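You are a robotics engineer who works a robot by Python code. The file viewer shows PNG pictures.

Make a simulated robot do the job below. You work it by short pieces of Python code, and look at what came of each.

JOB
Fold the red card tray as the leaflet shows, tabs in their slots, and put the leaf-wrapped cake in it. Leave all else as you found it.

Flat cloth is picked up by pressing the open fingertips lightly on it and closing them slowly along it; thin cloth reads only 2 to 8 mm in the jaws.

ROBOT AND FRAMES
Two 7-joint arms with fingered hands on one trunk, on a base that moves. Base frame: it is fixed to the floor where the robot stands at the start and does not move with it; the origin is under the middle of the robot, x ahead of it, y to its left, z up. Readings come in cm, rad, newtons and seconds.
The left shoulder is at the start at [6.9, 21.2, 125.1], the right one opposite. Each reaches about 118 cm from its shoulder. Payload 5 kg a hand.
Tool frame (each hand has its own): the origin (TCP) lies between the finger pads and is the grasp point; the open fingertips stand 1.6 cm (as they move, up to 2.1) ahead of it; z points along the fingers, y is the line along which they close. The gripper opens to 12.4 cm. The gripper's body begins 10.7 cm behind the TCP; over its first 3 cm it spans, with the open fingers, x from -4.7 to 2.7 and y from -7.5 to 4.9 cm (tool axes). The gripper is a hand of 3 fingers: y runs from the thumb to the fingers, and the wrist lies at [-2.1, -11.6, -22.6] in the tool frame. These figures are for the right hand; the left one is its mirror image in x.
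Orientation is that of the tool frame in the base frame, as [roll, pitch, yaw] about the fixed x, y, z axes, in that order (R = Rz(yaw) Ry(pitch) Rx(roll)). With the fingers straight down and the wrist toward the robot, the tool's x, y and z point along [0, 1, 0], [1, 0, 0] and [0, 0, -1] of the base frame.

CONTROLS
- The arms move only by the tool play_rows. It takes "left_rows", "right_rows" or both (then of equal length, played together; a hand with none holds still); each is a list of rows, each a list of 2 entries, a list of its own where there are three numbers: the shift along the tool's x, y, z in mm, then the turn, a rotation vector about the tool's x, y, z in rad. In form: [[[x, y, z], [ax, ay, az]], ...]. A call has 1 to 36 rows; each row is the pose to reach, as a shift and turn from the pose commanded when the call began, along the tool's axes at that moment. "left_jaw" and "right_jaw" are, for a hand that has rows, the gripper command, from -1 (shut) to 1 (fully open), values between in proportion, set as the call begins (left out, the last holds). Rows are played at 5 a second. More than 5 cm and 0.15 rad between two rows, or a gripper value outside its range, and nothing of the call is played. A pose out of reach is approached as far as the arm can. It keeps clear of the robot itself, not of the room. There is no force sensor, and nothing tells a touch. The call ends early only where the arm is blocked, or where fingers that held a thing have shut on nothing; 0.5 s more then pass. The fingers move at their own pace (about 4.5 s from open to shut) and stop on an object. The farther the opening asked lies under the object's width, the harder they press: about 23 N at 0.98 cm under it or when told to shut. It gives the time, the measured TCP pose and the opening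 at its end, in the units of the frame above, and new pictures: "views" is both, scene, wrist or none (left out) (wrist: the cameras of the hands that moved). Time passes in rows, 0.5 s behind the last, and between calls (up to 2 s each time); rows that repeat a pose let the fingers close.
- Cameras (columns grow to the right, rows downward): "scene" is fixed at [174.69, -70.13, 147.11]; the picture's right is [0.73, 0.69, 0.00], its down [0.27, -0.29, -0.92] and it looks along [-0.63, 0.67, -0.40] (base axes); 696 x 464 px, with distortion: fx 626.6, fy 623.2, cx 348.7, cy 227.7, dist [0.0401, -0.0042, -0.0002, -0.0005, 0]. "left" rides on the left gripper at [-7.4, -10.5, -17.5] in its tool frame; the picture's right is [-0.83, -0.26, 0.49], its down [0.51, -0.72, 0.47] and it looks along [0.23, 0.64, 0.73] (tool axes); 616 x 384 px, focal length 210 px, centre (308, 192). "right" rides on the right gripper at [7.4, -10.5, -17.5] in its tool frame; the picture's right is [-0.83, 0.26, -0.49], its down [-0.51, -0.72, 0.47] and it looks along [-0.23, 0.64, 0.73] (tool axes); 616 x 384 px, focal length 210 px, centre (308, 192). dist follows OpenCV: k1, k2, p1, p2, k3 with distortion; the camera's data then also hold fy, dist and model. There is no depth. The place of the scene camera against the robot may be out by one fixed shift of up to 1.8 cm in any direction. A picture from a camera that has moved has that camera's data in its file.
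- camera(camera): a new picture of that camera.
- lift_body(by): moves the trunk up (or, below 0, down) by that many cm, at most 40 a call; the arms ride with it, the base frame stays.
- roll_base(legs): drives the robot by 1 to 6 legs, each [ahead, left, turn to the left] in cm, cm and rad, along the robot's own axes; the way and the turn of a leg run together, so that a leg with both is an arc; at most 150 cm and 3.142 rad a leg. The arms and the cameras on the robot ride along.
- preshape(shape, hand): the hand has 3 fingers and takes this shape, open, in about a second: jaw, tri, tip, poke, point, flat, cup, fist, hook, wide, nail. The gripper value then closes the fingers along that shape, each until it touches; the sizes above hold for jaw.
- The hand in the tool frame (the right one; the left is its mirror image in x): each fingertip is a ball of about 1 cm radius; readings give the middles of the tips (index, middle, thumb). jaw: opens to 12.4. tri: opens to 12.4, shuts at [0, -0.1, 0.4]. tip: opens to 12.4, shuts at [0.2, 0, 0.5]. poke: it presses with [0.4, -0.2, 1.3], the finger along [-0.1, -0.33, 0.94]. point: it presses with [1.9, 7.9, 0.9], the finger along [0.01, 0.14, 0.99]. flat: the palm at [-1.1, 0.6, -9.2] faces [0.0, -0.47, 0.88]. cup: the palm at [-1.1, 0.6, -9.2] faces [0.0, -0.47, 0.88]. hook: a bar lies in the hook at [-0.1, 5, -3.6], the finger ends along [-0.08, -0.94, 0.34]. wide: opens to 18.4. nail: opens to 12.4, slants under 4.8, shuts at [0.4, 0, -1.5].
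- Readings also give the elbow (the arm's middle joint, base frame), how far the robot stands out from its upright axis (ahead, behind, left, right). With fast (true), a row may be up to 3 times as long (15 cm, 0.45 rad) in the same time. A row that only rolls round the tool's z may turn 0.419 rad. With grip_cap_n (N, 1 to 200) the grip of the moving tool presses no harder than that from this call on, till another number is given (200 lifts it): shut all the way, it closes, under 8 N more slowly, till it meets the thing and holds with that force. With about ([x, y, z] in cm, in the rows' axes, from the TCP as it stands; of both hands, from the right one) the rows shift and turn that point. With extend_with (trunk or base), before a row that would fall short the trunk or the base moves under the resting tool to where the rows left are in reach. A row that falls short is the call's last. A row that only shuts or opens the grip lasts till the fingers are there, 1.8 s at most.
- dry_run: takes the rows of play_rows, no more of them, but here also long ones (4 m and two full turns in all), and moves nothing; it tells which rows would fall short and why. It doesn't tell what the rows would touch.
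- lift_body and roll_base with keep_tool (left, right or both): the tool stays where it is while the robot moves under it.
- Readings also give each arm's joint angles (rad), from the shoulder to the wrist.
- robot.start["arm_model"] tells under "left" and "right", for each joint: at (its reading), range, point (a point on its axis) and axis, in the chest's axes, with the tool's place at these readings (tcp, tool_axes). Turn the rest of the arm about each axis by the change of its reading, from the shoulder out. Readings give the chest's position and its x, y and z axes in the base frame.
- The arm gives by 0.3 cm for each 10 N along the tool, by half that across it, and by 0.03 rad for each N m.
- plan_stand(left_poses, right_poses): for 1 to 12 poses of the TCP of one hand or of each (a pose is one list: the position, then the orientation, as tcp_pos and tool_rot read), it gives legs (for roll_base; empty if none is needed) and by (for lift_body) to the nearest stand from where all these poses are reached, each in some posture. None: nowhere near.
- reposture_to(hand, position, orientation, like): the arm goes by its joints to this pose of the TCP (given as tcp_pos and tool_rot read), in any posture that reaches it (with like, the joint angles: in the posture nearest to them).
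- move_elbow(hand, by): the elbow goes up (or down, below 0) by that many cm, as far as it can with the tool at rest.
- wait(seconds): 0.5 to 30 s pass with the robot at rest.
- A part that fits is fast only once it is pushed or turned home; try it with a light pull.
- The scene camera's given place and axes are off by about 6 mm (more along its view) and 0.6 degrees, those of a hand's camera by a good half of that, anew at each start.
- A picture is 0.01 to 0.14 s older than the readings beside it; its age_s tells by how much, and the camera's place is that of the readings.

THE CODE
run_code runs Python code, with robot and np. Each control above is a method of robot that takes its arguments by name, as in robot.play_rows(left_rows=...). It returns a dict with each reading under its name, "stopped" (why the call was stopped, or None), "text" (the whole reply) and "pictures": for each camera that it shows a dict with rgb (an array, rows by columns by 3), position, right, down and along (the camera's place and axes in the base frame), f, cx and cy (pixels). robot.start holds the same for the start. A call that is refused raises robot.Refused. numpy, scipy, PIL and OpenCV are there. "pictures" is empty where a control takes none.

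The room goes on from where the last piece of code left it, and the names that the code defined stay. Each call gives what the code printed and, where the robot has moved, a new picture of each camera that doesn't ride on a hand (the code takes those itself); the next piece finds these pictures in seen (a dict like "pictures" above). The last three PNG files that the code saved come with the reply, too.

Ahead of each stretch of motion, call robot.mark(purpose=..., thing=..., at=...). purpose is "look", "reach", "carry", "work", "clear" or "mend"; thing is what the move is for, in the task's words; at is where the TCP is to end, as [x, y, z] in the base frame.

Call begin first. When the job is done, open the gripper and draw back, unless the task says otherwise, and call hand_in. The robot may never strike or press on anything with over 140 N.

Request:
begin()

```text
The code runs in /workdir/runs/start0.
t: 0.0
left_tcp_pos: [37.62, 47.03, 91.83]
left_tool_rot: [-3.141, 0.001, 1.569]
left_gripper_width: 12.36
left_shape: jaw
left_fingertips: [[-0.85, 7.12, 0.42], [1.52, 7.07, 0.55], [-0.04, -7.14, 0.16]]
left_joint angles: [-0.291, 0.709, 0.855, 2.51, 0.998, -1.347, 0.192]
left_elbow: [-14.94, 54.28, 98.08]
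right_tcp_pos: [71.4, 1.38, 99.52]
right_tool_rot: [3.141, -0.002, 1.571]
right_gripper_width: 12.38
right_shape: jaw
right_fingertips: [[0.97, 7.02, 0.47], [-1.59, 7.13, 0.48], [-0.02, -7.15, 0.21]]
right_joint angles: [1.148, 0.098, -0.552, 1.969, 0.115, -1.955, 0.593]
right_elbow: [40.14, -23.71, 90.23]
trunk travel left (down, up): [-44.5, 11.8]
robot x, y, heading: [0.3, 0.02, -0.001]
stands out: [81.1, 26.0, 63.6, 32.1]
chest position: [5.04, -0.03, 125.94]
chest axes: [[0.8976, 0.0, -0.4408], [0.0, 1.0, 0.0], [0.4408, 0.0, 0.8976]]
at 0 s; pictures: scene
```

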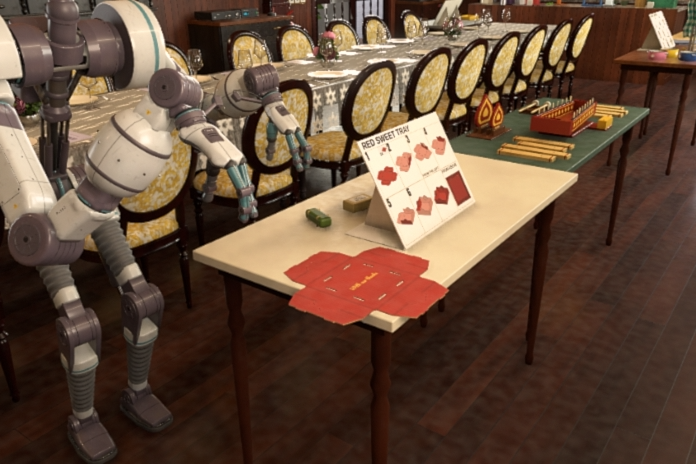

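```python
from PIL import Image
import cv2, json
print(robot.start.keys())
P={}
for c in ['scene','left','right']:
    r=robot.camera(camera=c)
    p=r['pictures'][c]; P[c]=p
    print(c,{k:v for k,v in p.items() if k!='rgb'})
    Image.fromarray(p['rgb']).save(c+'0.png')
im=Image.fromarray(P['scene']['rgb'])
im.crop((260,100,500,340)).resize((1200,1200),Image.LANCZOS).save('z.png')
for c in ['left','right']:
    Image.fromarray(P[c]['rgb']).resize((1232,768),Image.LANCZOS).save(c+'0.png')
print(robot.start['arm_model'])
print(r['text'])
```

```text
dict_keys(['stopped', 'text', 't', 'left_tcp_pos', 'left_tool_rot', 'left_gripper_width', 'left_shape', 'left_fingertips', 'left_joint angles', 'left_elbow', 'right_tcp_pos', 'right_tool_rot', 'right_gripper_width', 'right_shape', 'right_fingertips', 'right_joint angles', 'right_elbow', 'trunk travel left (down, up)', 'robot x, y, heading', 'stands out', 'chest position', 'chest axes', 'pictures', 'arm_model'])
scene {'position': array([174.69, -70.13, 147.11]), 'right': array([0.7267, 0.687 , 0.    ]), 'down': array([ 0.2719, -0.2876, -0.9183]), 'along': array([-0.6309,  0.6673, -0.3958]), 'f': 626.6, 'cx': 348.7, 'cy': 227.7, 'fy': 623.2, 'dist': array([ 0.0401, -0.0042, -0.0002, -0.0005,  0.    ]), 'model': 'radial', 'age_s': 0.048}
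left {'position': array([ 27.06,  39.54, 109.16]), 'right': array([-0.2636, -0.8313, -0.4894]), 'down': array([-0.7217,  0.5066, -0.4717]), 'along': array([ 0.6401,  0.2288, -0.7335]), 'f': 209.9, 'cx': 308.0, 'cy': 192.0, 'age_s': 0.039}
right {'position': array([ 61.05,   8.91, 117.01]), 'right': array([ 0.2614, -0.8304,  0.4922]), 'down': array([-0.7221, -0.5066, -0.4712]), 'along': array([ 0.6406, -0.2322, -0.7319]), 'f': 209.9, 'cx': 308.0, 'cy': 192.0, 'age_s': 0.024}
{'left': {'at': [-0.29199, 0.70843, 0.85556, 2.50996, 0.99763, -1.3467, 0.19251], 'range': [[-1.15192, 2.96706], [-0.40143, 2.56563], [-2.56563, 2.56563], [0.03491, 2.51327], [-2.86234, 2.86234], [-2.00713, 2.00713], [-3.00197, 3.00197]], 'point': [[2.0, 12.79, 0.0], [2.0, 21.17, 0.0], [-1.14, 30.51, -10.44], [-5.69, 54.36, -33.78], [4.99, 54.76, -23.86], [23.92, 49.15, -1.24], [28.83, 49.15, -3.73]], 'axis': [[0.0, -1.0, 0.0], [0.9577, 0.0, -0.2878], [0.2186, -0.6507, 0.7272], [0.6002, -0.498, -0.6259], [-0.6307, 0.1867, -0.7532], [-0.0879, -0.9816, -0.1697], [-0.8919, 0.0017, 0.4521]], 'slides': [False, False, False, False, False, False, False], 'tcp': [44.25, 46.98, -16.39], 'tool_axes': [[0.0014, 1.0, -0.0009], [0.8979, -0.0008, 0.4402], [0.4402, -0.0014, -0.8979]]}, 'right': {'at': [1.14773, 0.09739, -0.55187, 1.96943, 0.11519, -1.95547, 0.59394], 'range': [[-1.15192, 2.96706], [-0.40143, 2.56563], [-2.56563, 2.56563], [0.03491, 2.51327], [-2.86234, 2.86234], [-2.00713, 2.00713], [-3.00197, 3.00197]], 'point': [[2.0, -12.8, 0.0], [2.0, -21.17, 0.0], [15.02, -22.57, -5.86], [46.84, -23.95, -16.83], [50.57, -16.21, -5.05], [50.96, -0.64, 20.62], [55.86, -0.64, 18.13]], 'axis': [[0.0, -1.0, 0.0], [-0.4105, 0.0, -0.9119], [0.9075, -0.0972, -0.4086], [0.1398, -0.8475, 0.5121], [0.0127, 0.5186, 0.8549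], [0.2526, -0.8289, 0.4991], [0.892, -0.0003, -0.452]], 'slides': [False, False, False, False, False, False, False], 'tcp': [71.28, 1.49, 5.47], 'tool_axes': [[0.0004, 1.0, 0.0001], [0.8978, -0.0003, 0.4404], [0.4404, -0.0001, -0.8978]]}}
taken
at 0 s; pictures: z.png, left0.png, right0.png
```

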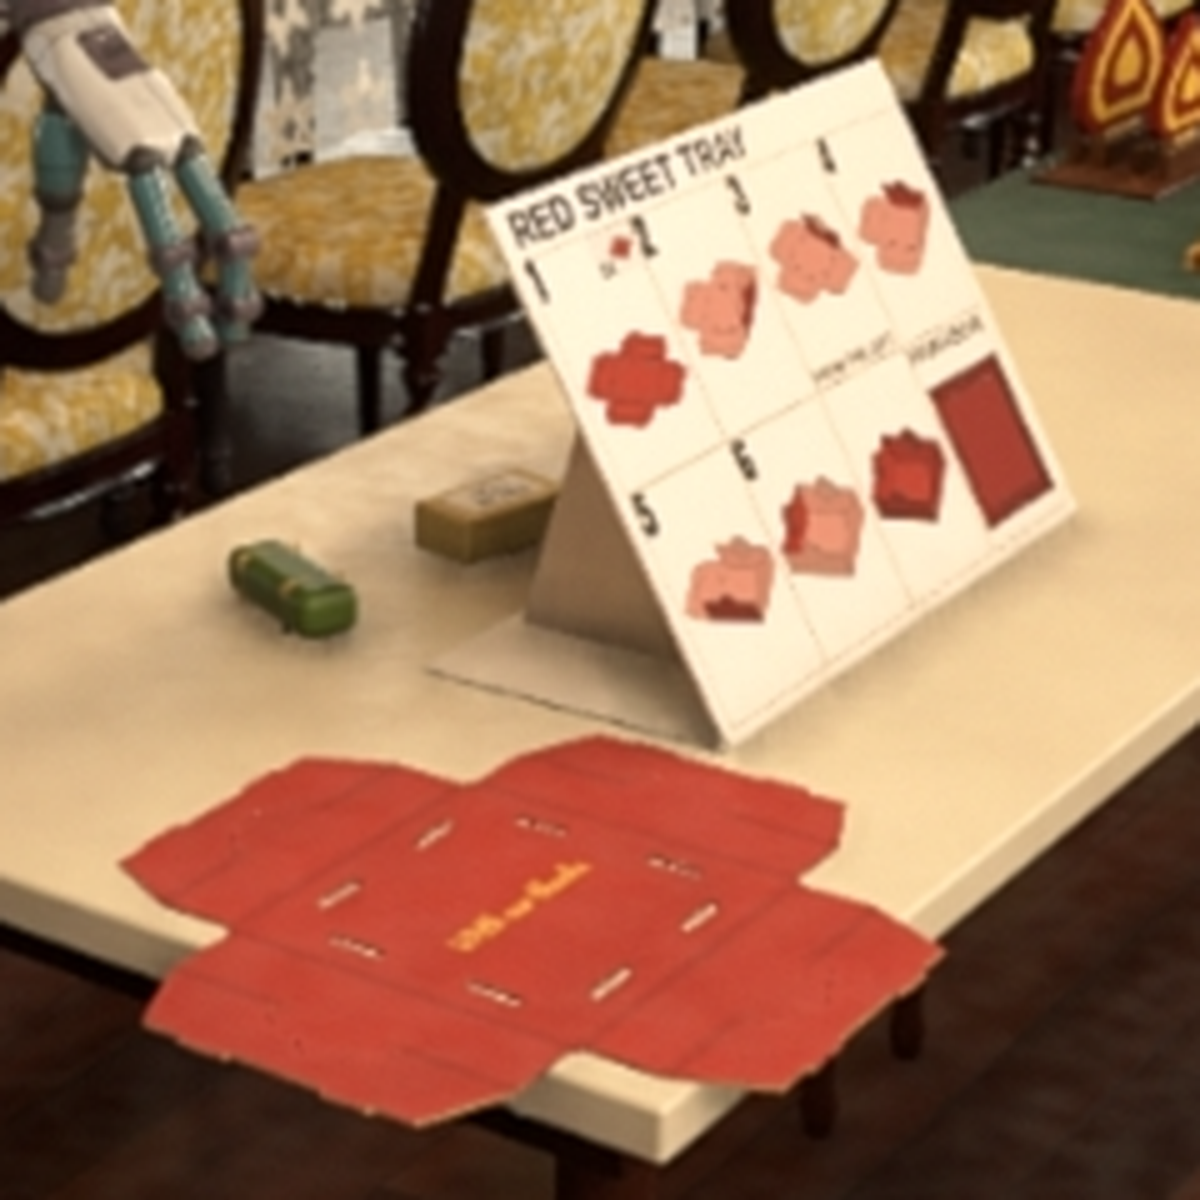

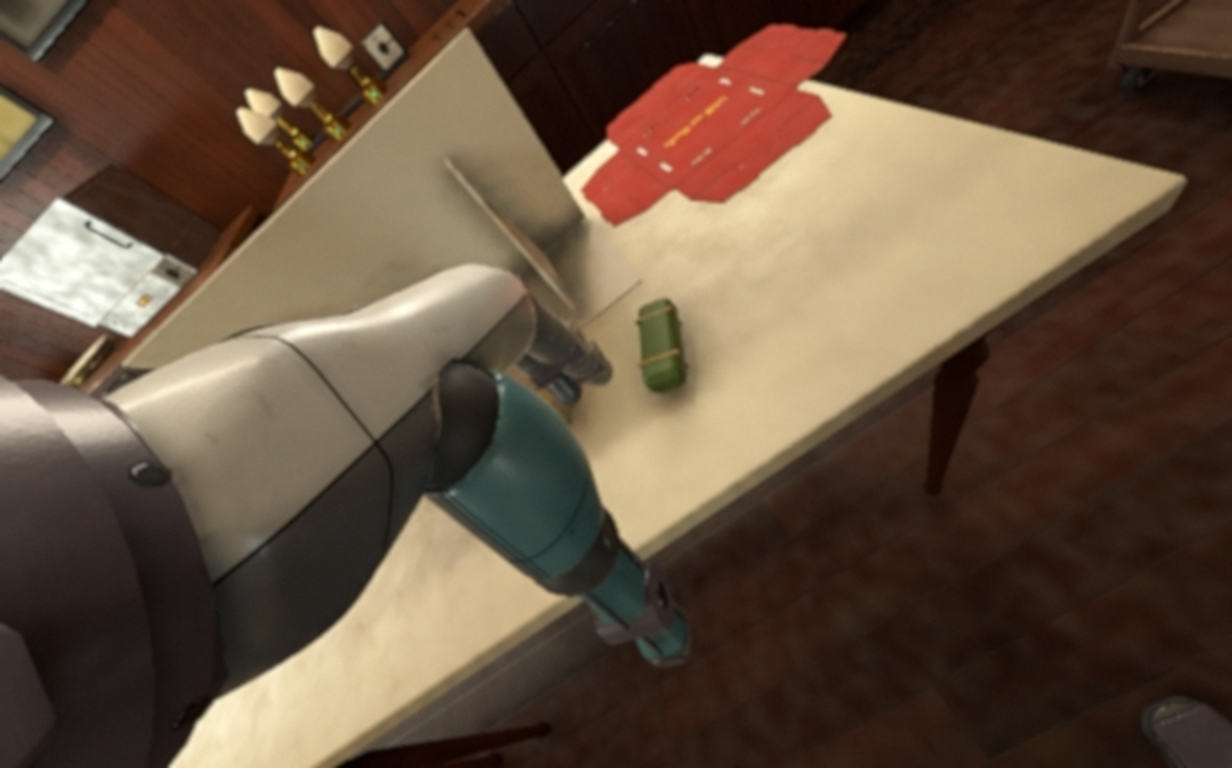

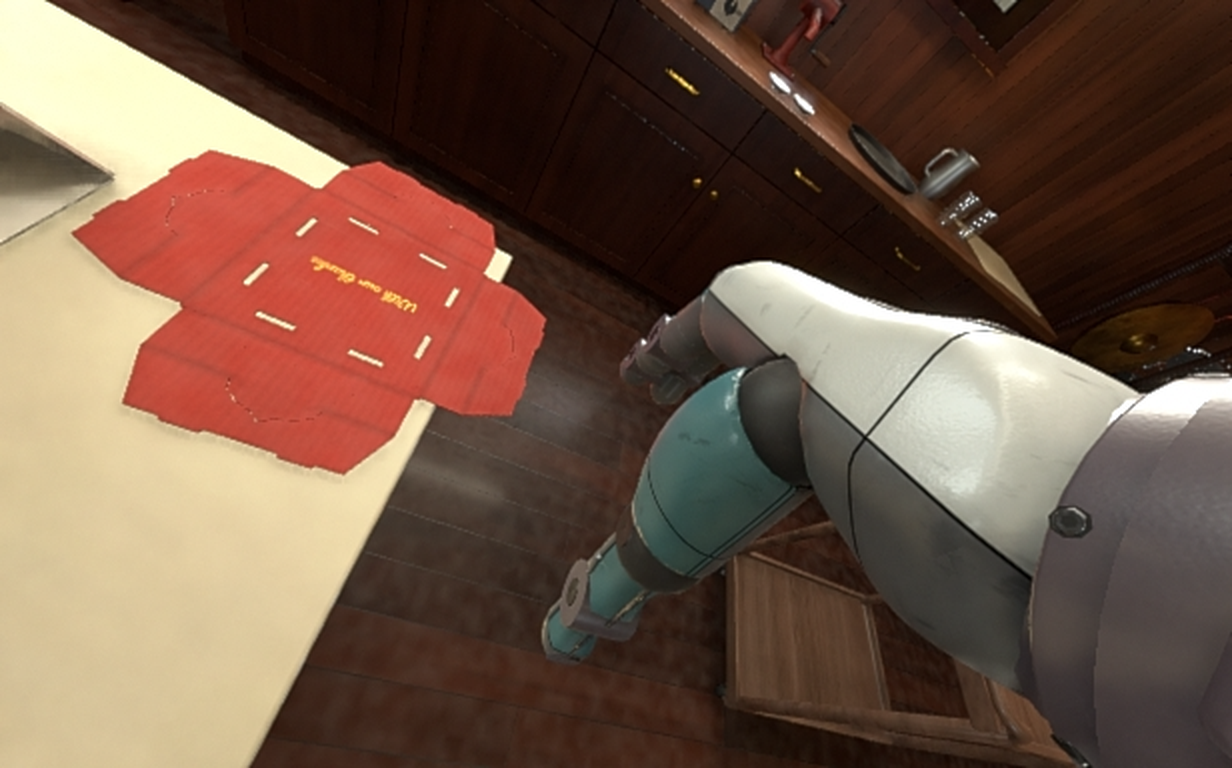

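```python
def avg(c,n=12):
    L=[]
    for i in range(n):
        p=robot.camera(camera=c)['pictures'][c]; L.append(p['rgb'].astype(float))
    p=dict(p); p['sd']=np.std(L,0).mean(); p['rgb']=np.mean(L,0).round().astype(np.uint8); return p
for c in ['scene','left','right']:
    P[c]=avg(c); print(P[c]['sd'])
s=P['scene']['rgb']
src=np.float32([[484,208],[876,57],[1078,507],[728,748]])/5+np.float32([260,100])-0.5
dst=np.float32([[0,0],[1500,0],[1500,1000],[0,1000]])+20
H=cv2.getPerspectiveTransform(src,dst)
w=cv2.warpPerspective(s,H,(1540,1040),flags=cv2.INTER_LANCZOS4)
Image.fromarray(w).save('leaf.png')
Image.fromarray(P['right']['rgb']).crop((20,60,290,250)).resize((1620,1140),Image.LANCZOS).save('r.png')
Image.fromarray(s).crop((350,105,485,255)).resize((1350,1500),Image.BICUBIC).save('z.png')
```

```text
0.7108694521883794
3.9625342214523074
4.285651968239536
at 0 s; pictures: leaf.png, r.png, z.png
```

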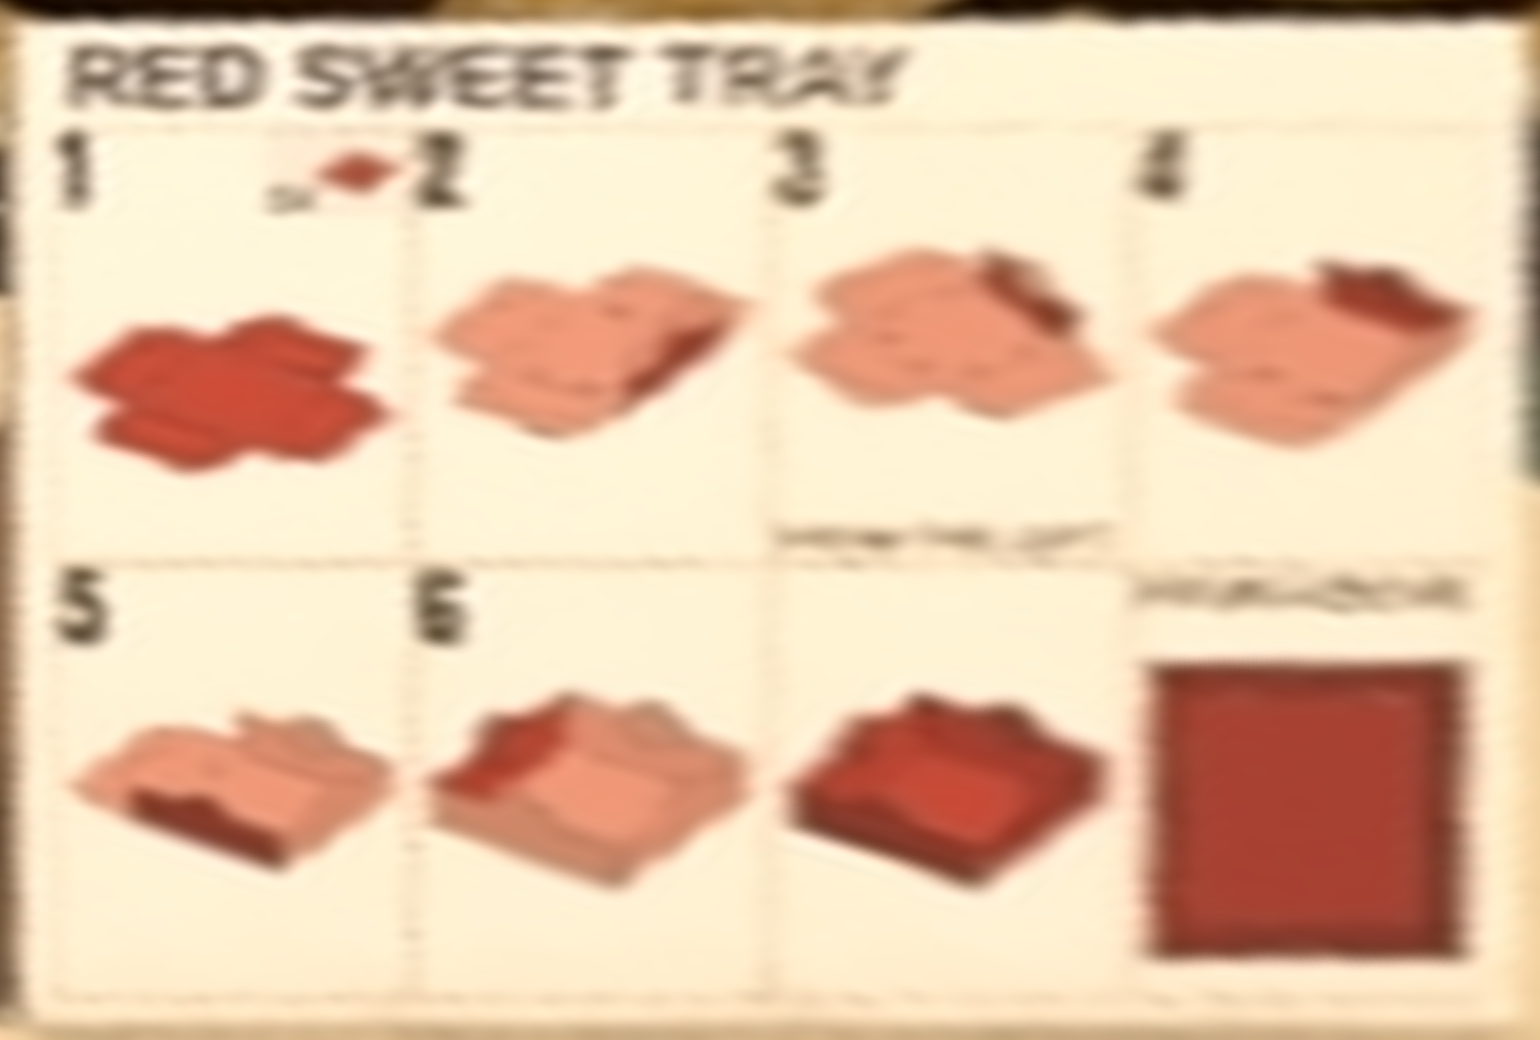

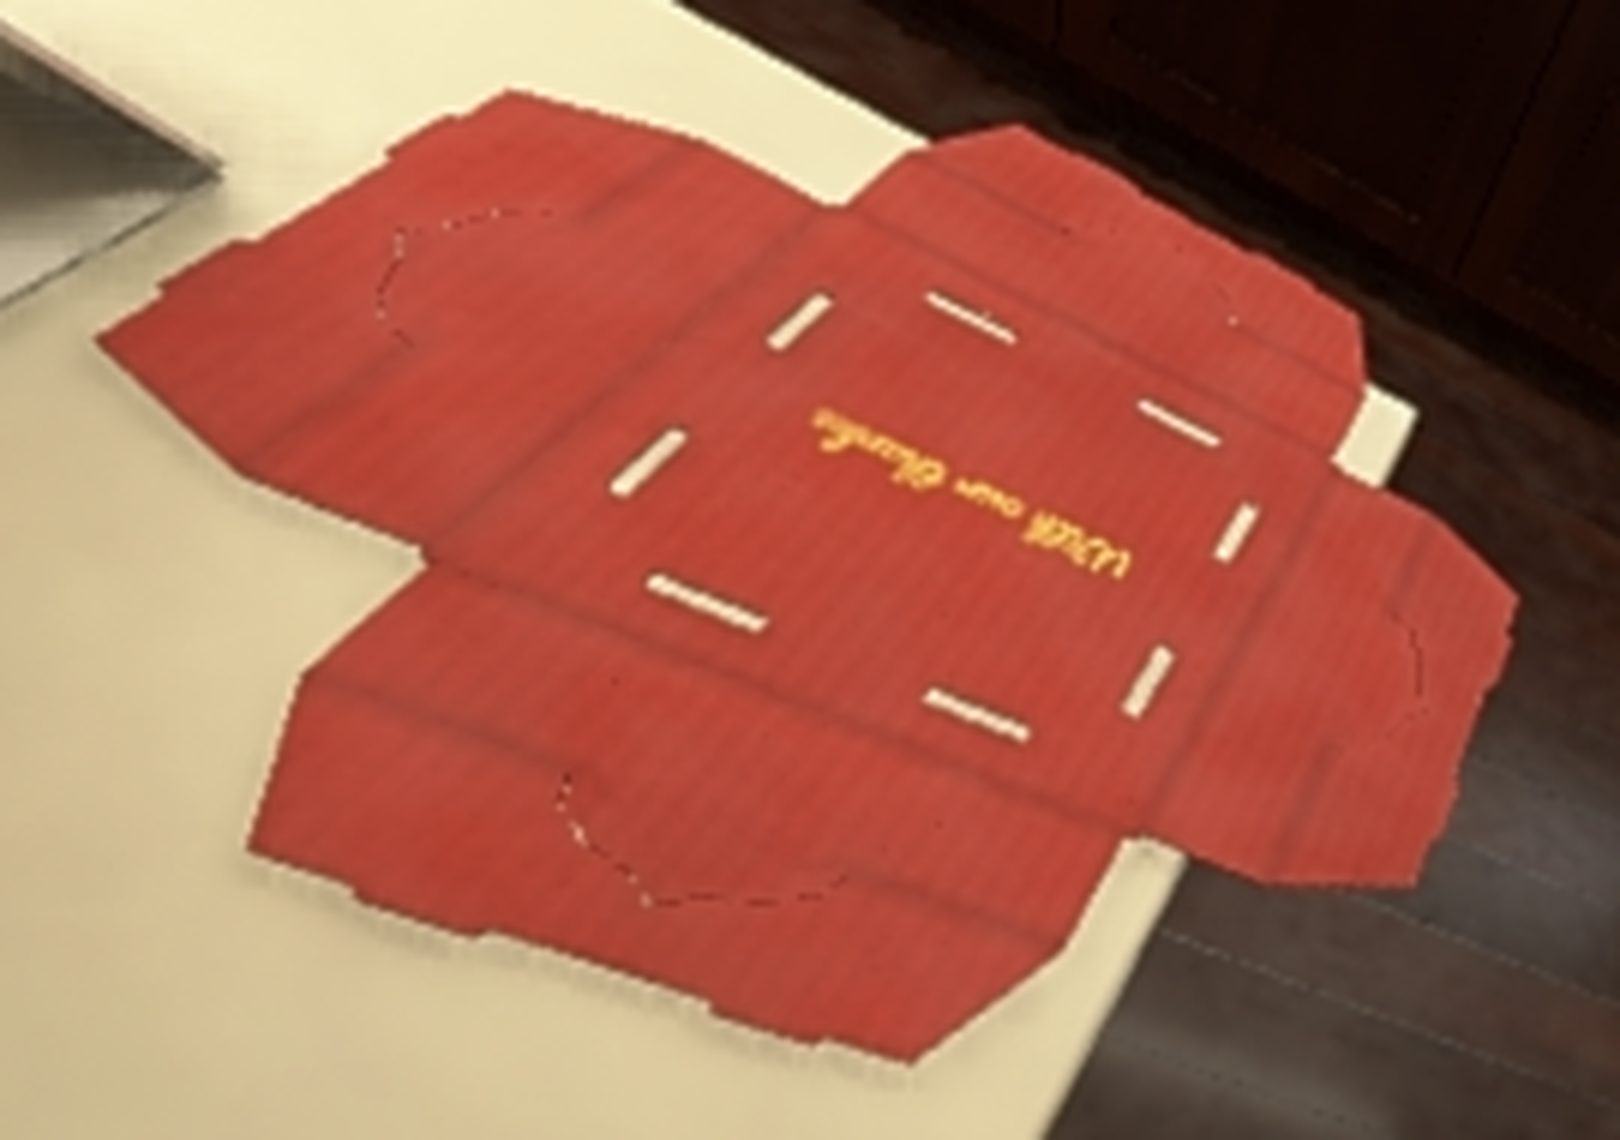

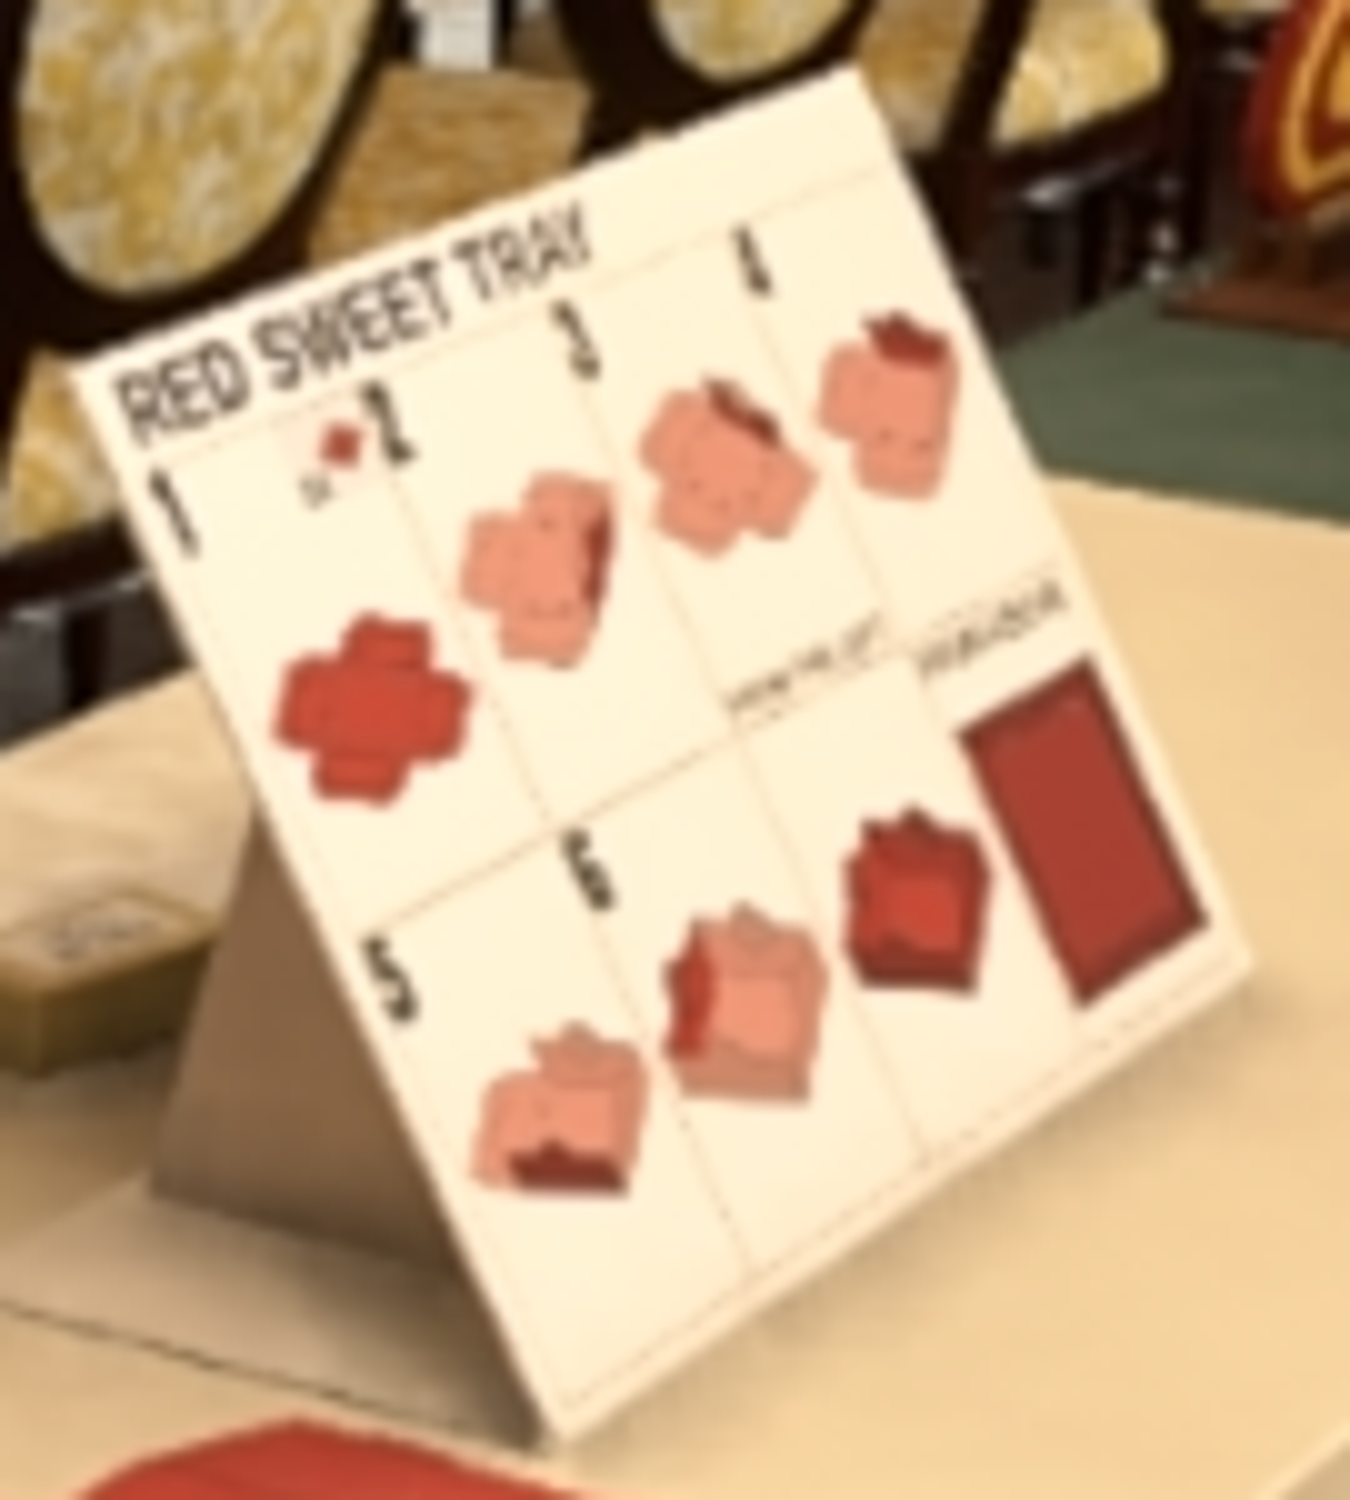

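```python
from scipy.spatial.transform import Rotation as Rot, Slerp
from scipy.optimize import least_squares
np.set_printoptions(precision=2,suppress=True,linewidth=160)
def Kd(p):
    return np.array([[p['f'],0,p['cx']],[0,p.get('fy',p['f']),p['cy']],[0,0,1.]]), np.array(p.get('dist',np.zeros(5)),float)
def ray(p,u,v):
    K,d=Kd(p)
    x,y=cv2.undistortPoints(np.array([[[u,v]]],float),K,d)[0,0]
    r=x*np.array(p['right'])+y*np.array(p['down'])+np.array(p['along'])
    return np.array(p['position'],float), r/np.linalg.norm(r)
def proj(p,X):
    X=np.asarray(X,float); D=X-np.array(p['position'])
    z=D@np.array(p['along']); x=D@np.array(p['right'])/z; y=D@np.array(p['down'])/z
    K,d=Kd(p); r2=x*x+y*y; k=1+d[0]*r2+d[1]*r2*r2+d[4]*r2**3
    xd=x*k+2*d[2]*x*y+d[3]*(r2+2*x*x); yd=y*k+d[2]*(r2+2*y*y)+2*d[3]*x*y
    return np.stack([K[0,0]*xd+K[0,2],K[1,1]*yd+K[1,2]],-1)
def onz(p,u,v,z):
    o,r=ray(p,u,v); return o+r*(z-o[2])/r[2]
def tri(obs):
    A=np.zeros((3,3));b=np.zeros(3);R=[]
    for p,u,v in obs:
        o,r=ray(p,u,v);M=np.eye(3)-np.outer(r,r);A+=M;b+=M@o;R.append((o,M))
    X=np.linalg.solve(A,b); return X,[round(float(np.linalg.norm(M@(X-o))),2) for o,M in R]
S=lambda x,y:(P['scene'],x/5+260-.5,y/5+100-.5)
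Rr=lambda x,y:(P['right'],x/6+20-.5,y/6+60-.5)
Ll=lambda x,y:(P['left'],x/2-.5,y/2-.5)
for n,o in dict(s1=[S(435,834),Rr(707,603),Ll(701,157)],s2=[S(340,895),Rr(977,714),Ll(751,116)],s3=[S(357,947),Rr(1148,682),Ll(756,91)],s4=[S(496,994),Rr(1237,532),Ll(728,81)],s5=[S(611,984),Rr(1180,423)],s6=[S(701,917),Rr(970,318)],s7=[S(675,867),Rr(799,322),Ll(642,152)],s8=[S(542,826),Rr(648,462),Ll(666,167)],tc=[S(665,1117),Rr(1418,410),Ll(708,54)],c1=[S(118,864),Rr(912,1066),Ll(832,115)],c2=[S(305,757),Rr(247,849),Ll(724,202)]).items():
    print(n,*tri(o),tri(o[:2])[0])
print('cake',tri([S(293,588),Ll(661,345)]))
print('tcorner',tri([(P['scene'],193.5,252),Ll(1186,177)]))
```

```text
s1 [80.75 28.11 77.98] [0.35, 0.12, 0.36] [80.87 28.13 78.18]
s2 [81.73 20.53 77.97] [0.36, 0.1, 0.44] [81.86 20.66 78.11]
s3 [85.91 17.45 77.98] [0.39, 0.13, 0.29] [86.   17.51 78.11]
s4 [93.44 18.33 78.  ] [0.58, 0.1, 0.63] [93.61 18.51 78.21]
s5 [96.76 22.62 78.24] [0.25, 0.25] [96.76 22.62 78.24]
s6 [95.73 30.2  78.23] [0.24, 0.24] [95.73 30.2  78.23]
s7 [91.51 33.32 78.  ] [0.4, 0.1, 0.34] [91.59 33.36 78.17]
s8 [83.95 32.24 77.99] [0.4, 0.06, 0.42] [84.06 32.34 78.16]
tc [105.07  16.1   77.78] [0.44, 0.06, 0.38] [105.17  16.23  77.89]
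c1 [71.7  15.69 77.98] [0.25, 0.05, 0.22] [71.78 15.75 78.04]
c2 [69.79 30.02 78.04] [0.25, 0.11, 0.35] [69.89 30.13 78.13]
cake (array([54.91, 43.55, 79.18]), [0.28, 0.28])
tcorner (array([44.78,  8.46, 77.28]), [0.39, 0.39])
at 0 s; pictures: none, as the robot has not moved
```

```python
from PIL import ImageDraw
def ortho(p,z,x0,x1,y0,y1,s=25,grid=5,fn=None):
    # picture: right = +x, up = +y
    xs=np.arange(x0,x1,1/s); ys=np.arange(y1,y0,-1/s)
    X,Y=np.meshgrid(xs,ys); W=np.stack([X,Y,np.full_like(X,z)],-1); uv=proj(p,W).astype(np.float32)
    uv[((W-p['position'])@p['along'])<1]=-100
    im=Image.fromarray(cv2.remap(p['rgb'],uv[...,0],uv[...,1],cv2.INTER_CUBIC)); d=ImageDraw.Draw(im)
    if grid:
        for x in np.arange(np.ceil(x0/grid)*grid,x1,grid):
            d.text(((x-x0)*s+2,2),'%g'%x,fill=(0,120,255))
            for y in np.arange(np.ceil(y0/grid)*grid,y1,grid):
                a,b=(x-x0)*s,(y1-y)*s; d.line([a-4,b,a+4,b],fill=(0,120,255)); d.line([a,b-4,a,b+4],fill=(0,120,255)); d.text((2,b),'%g'%y,fill=(0,120,255))
    if fn: im.save(fn)
    return im
ortho(P['right'],78,65,115,0,50,fn='a.png');ortho(P['scene'],78,65,115,0,50,fn='b.png');ortho(P['scene'],78,35,125,-5,135,s=9,grid=10,fn='c.png')
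```

```text
at 0 s; pictures: a.png, b.png, c.png
```

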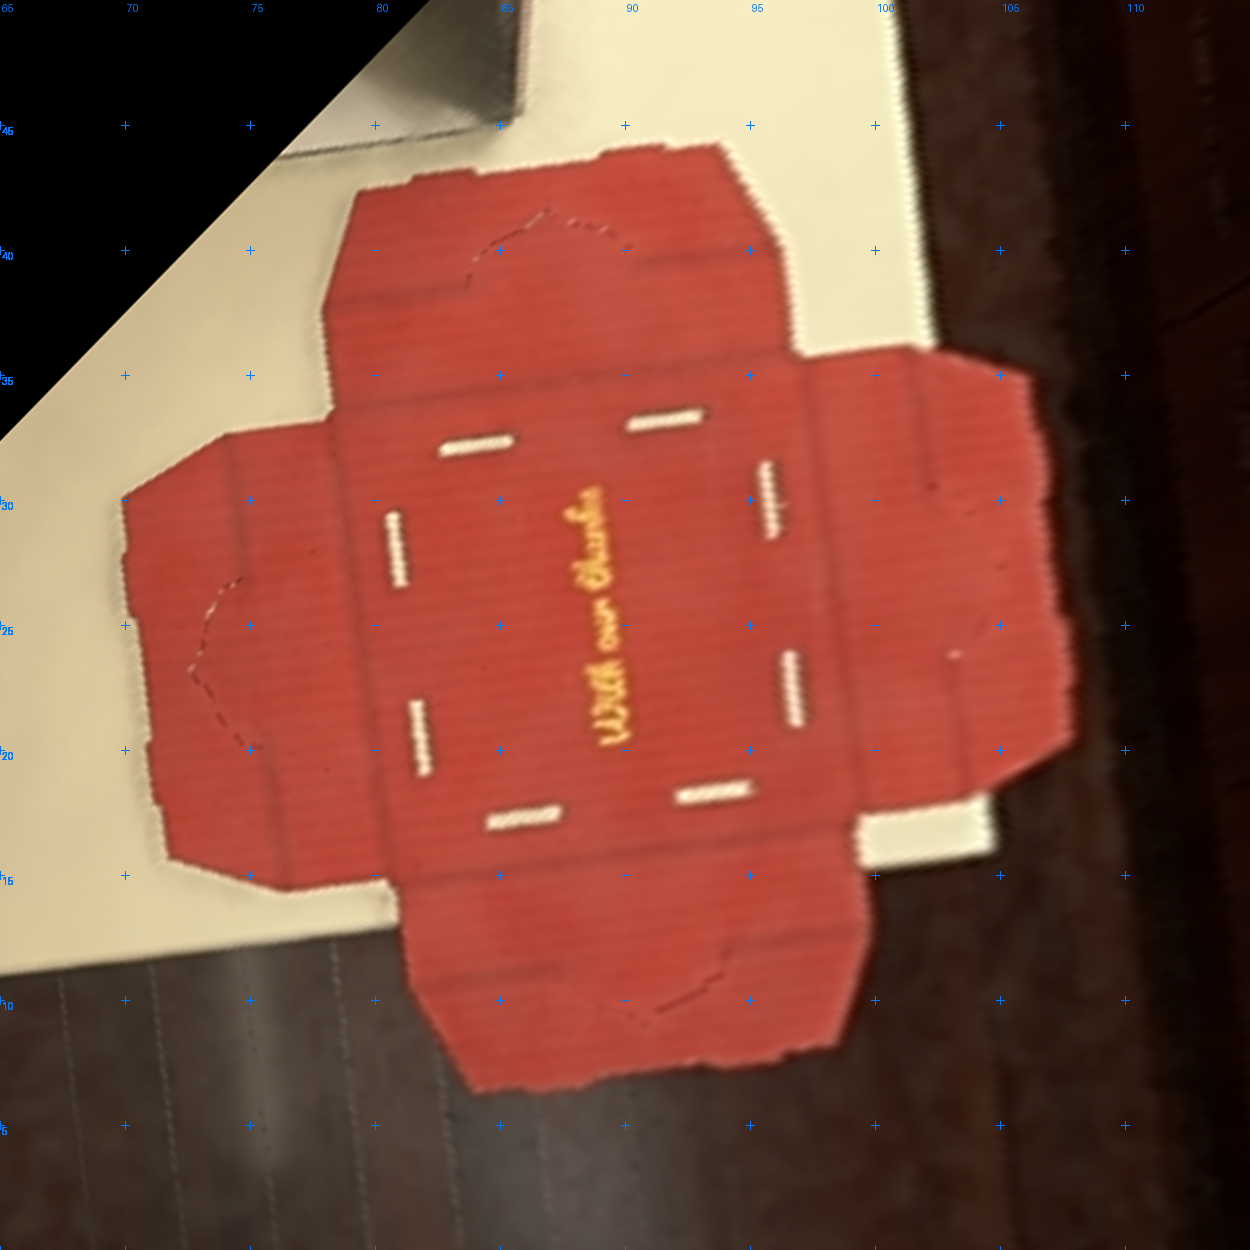

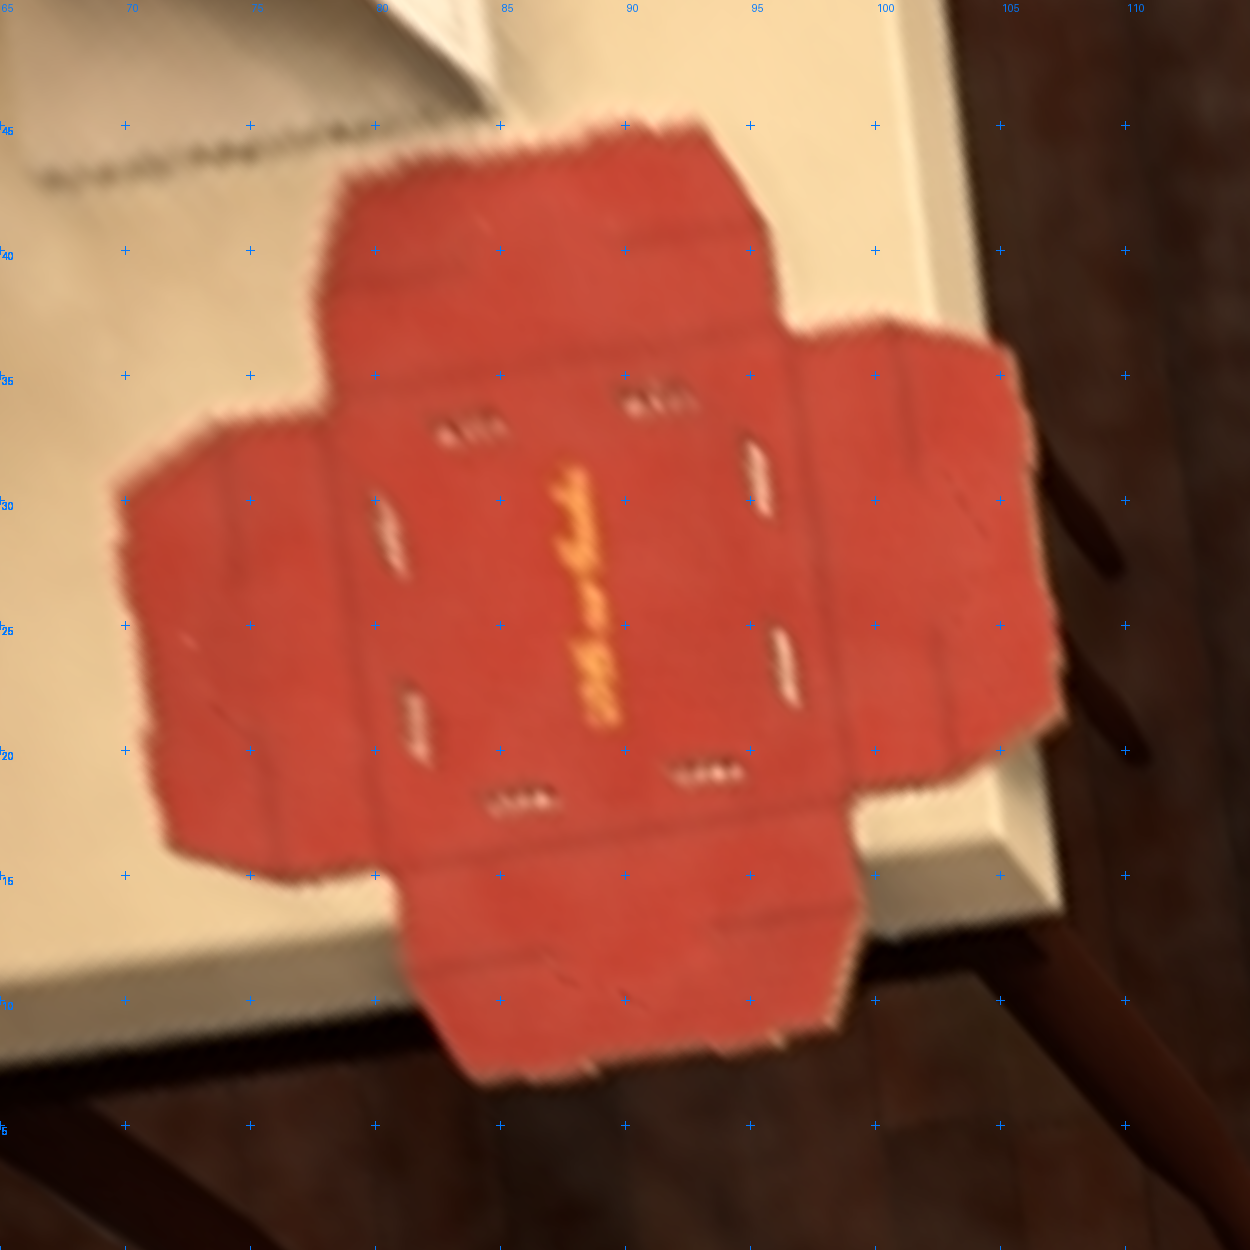

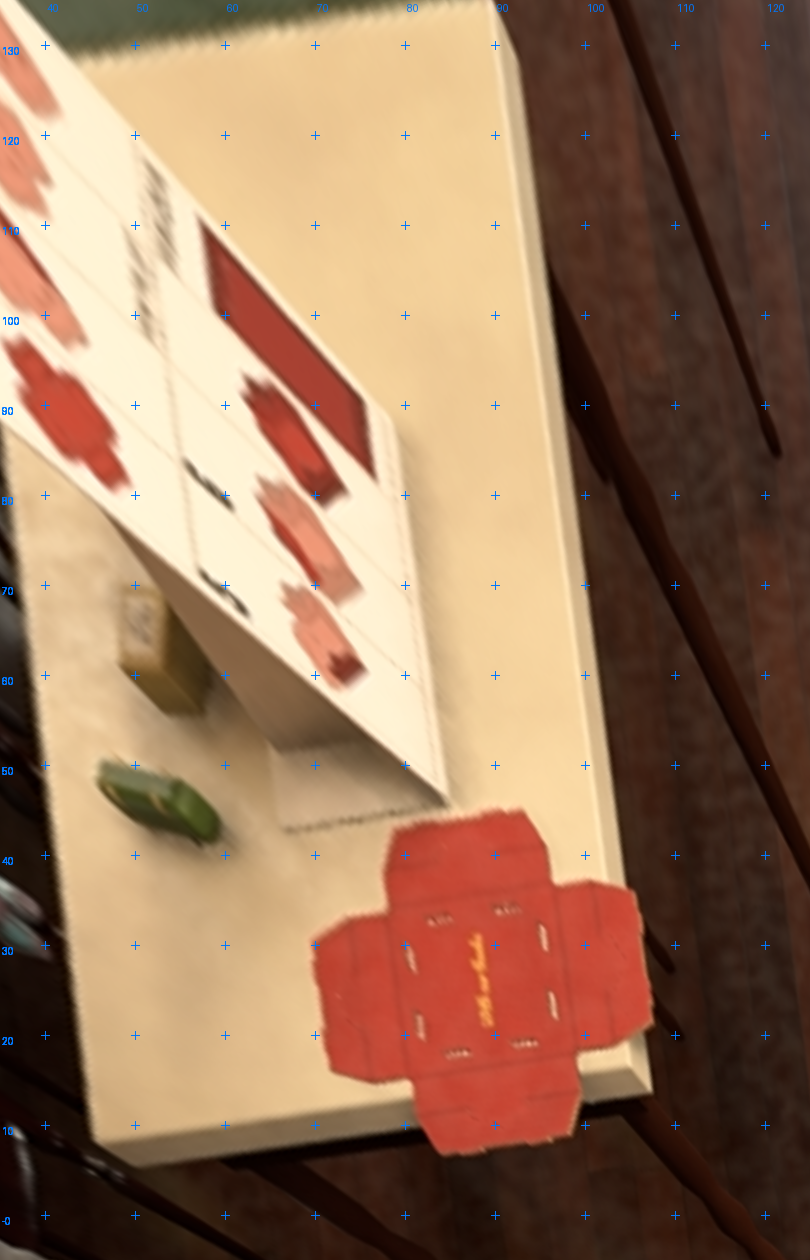

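```python
print('wheel',onz(*Ll(1133,86),0))
for z in (10,15,20,70):
    print(z,[onz(*Ll(*q),z) for q in [(1118,45),(1232,60)]],[onz(P['right'],q[0]/2,q[1]/2,z) for q in [(728,555),(727,703),(830,522),(1050,760)]])
print('cab',[onz(P['right'],q[0]/2,q[1]/2,0) for q in [(240,60),(630,280)]])
def br(p,g=0.55):
    q=dict(p); q['rgb']=(255*(p['rgb']/255.)**g).astype(np.uint8); return q
ortho(br(P['right']),0,-50,250,-200,100,s=3.5,grid=20,fn='a.png')
ortho(br(P['left']),0,-50,250,-200,100,s=3.5,grid=20,fn='b.png')
Image.fromarray(br(P['scene'],0.7)['rgb']).resize((1392,928),Image.LANCZOS).save('c.png')
```

```text
wheel [117.76 -86.53   0.  ]
10 [array([123.52, -84.85,  10.  ]), array([101.31, -86.66,  10.  ])] [array([117.25, -80.22,  10.  ]), array([ 79.  , -84.38,  10.  ]), array([ 151.33, -129.43,   10.  ]), array([ 104.86, -247.29,   10.  ])]
15 [array([118.65, -78.58,  15.  ]), array([ 97.57, -80.3 ,  15.  ])] [array([114.62, -76.06,  15.  ]), array([ 78.16, -80.02,  15.  ]), array([ 147.11, -122.96,   15.  ]), array([ 102.81, -235.32,   15.  ])]
20 [array([113.79, -72.31,  20.  ]), array([ 93.82, -73.93,  20.  ])] [array([112.  , -71.89,  20.  ]), array([ 77.32, -75.66,  20.  ]), array([ 142.89, -116.5 ,   20.  ]), array([ 100.76, -223.35,   20.  ])]
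70 [array([65.15, -9.59, 70.  ]), array([ 56.38, -10.3 ,  70.  ])] [array([ 85.74, -30.25,  70.  ]), array([ 68.94, -32.07,  70.  ]), array([100.71, -51.86,  70.  ]), array([  80.29, -103.64,   70.  ])]
cab [array([200.43, 139.44,   0.  ]), array([222.9 , -17.35,   0.  ])]
at 0 s; pictures: a.png, b.png, c.png
```

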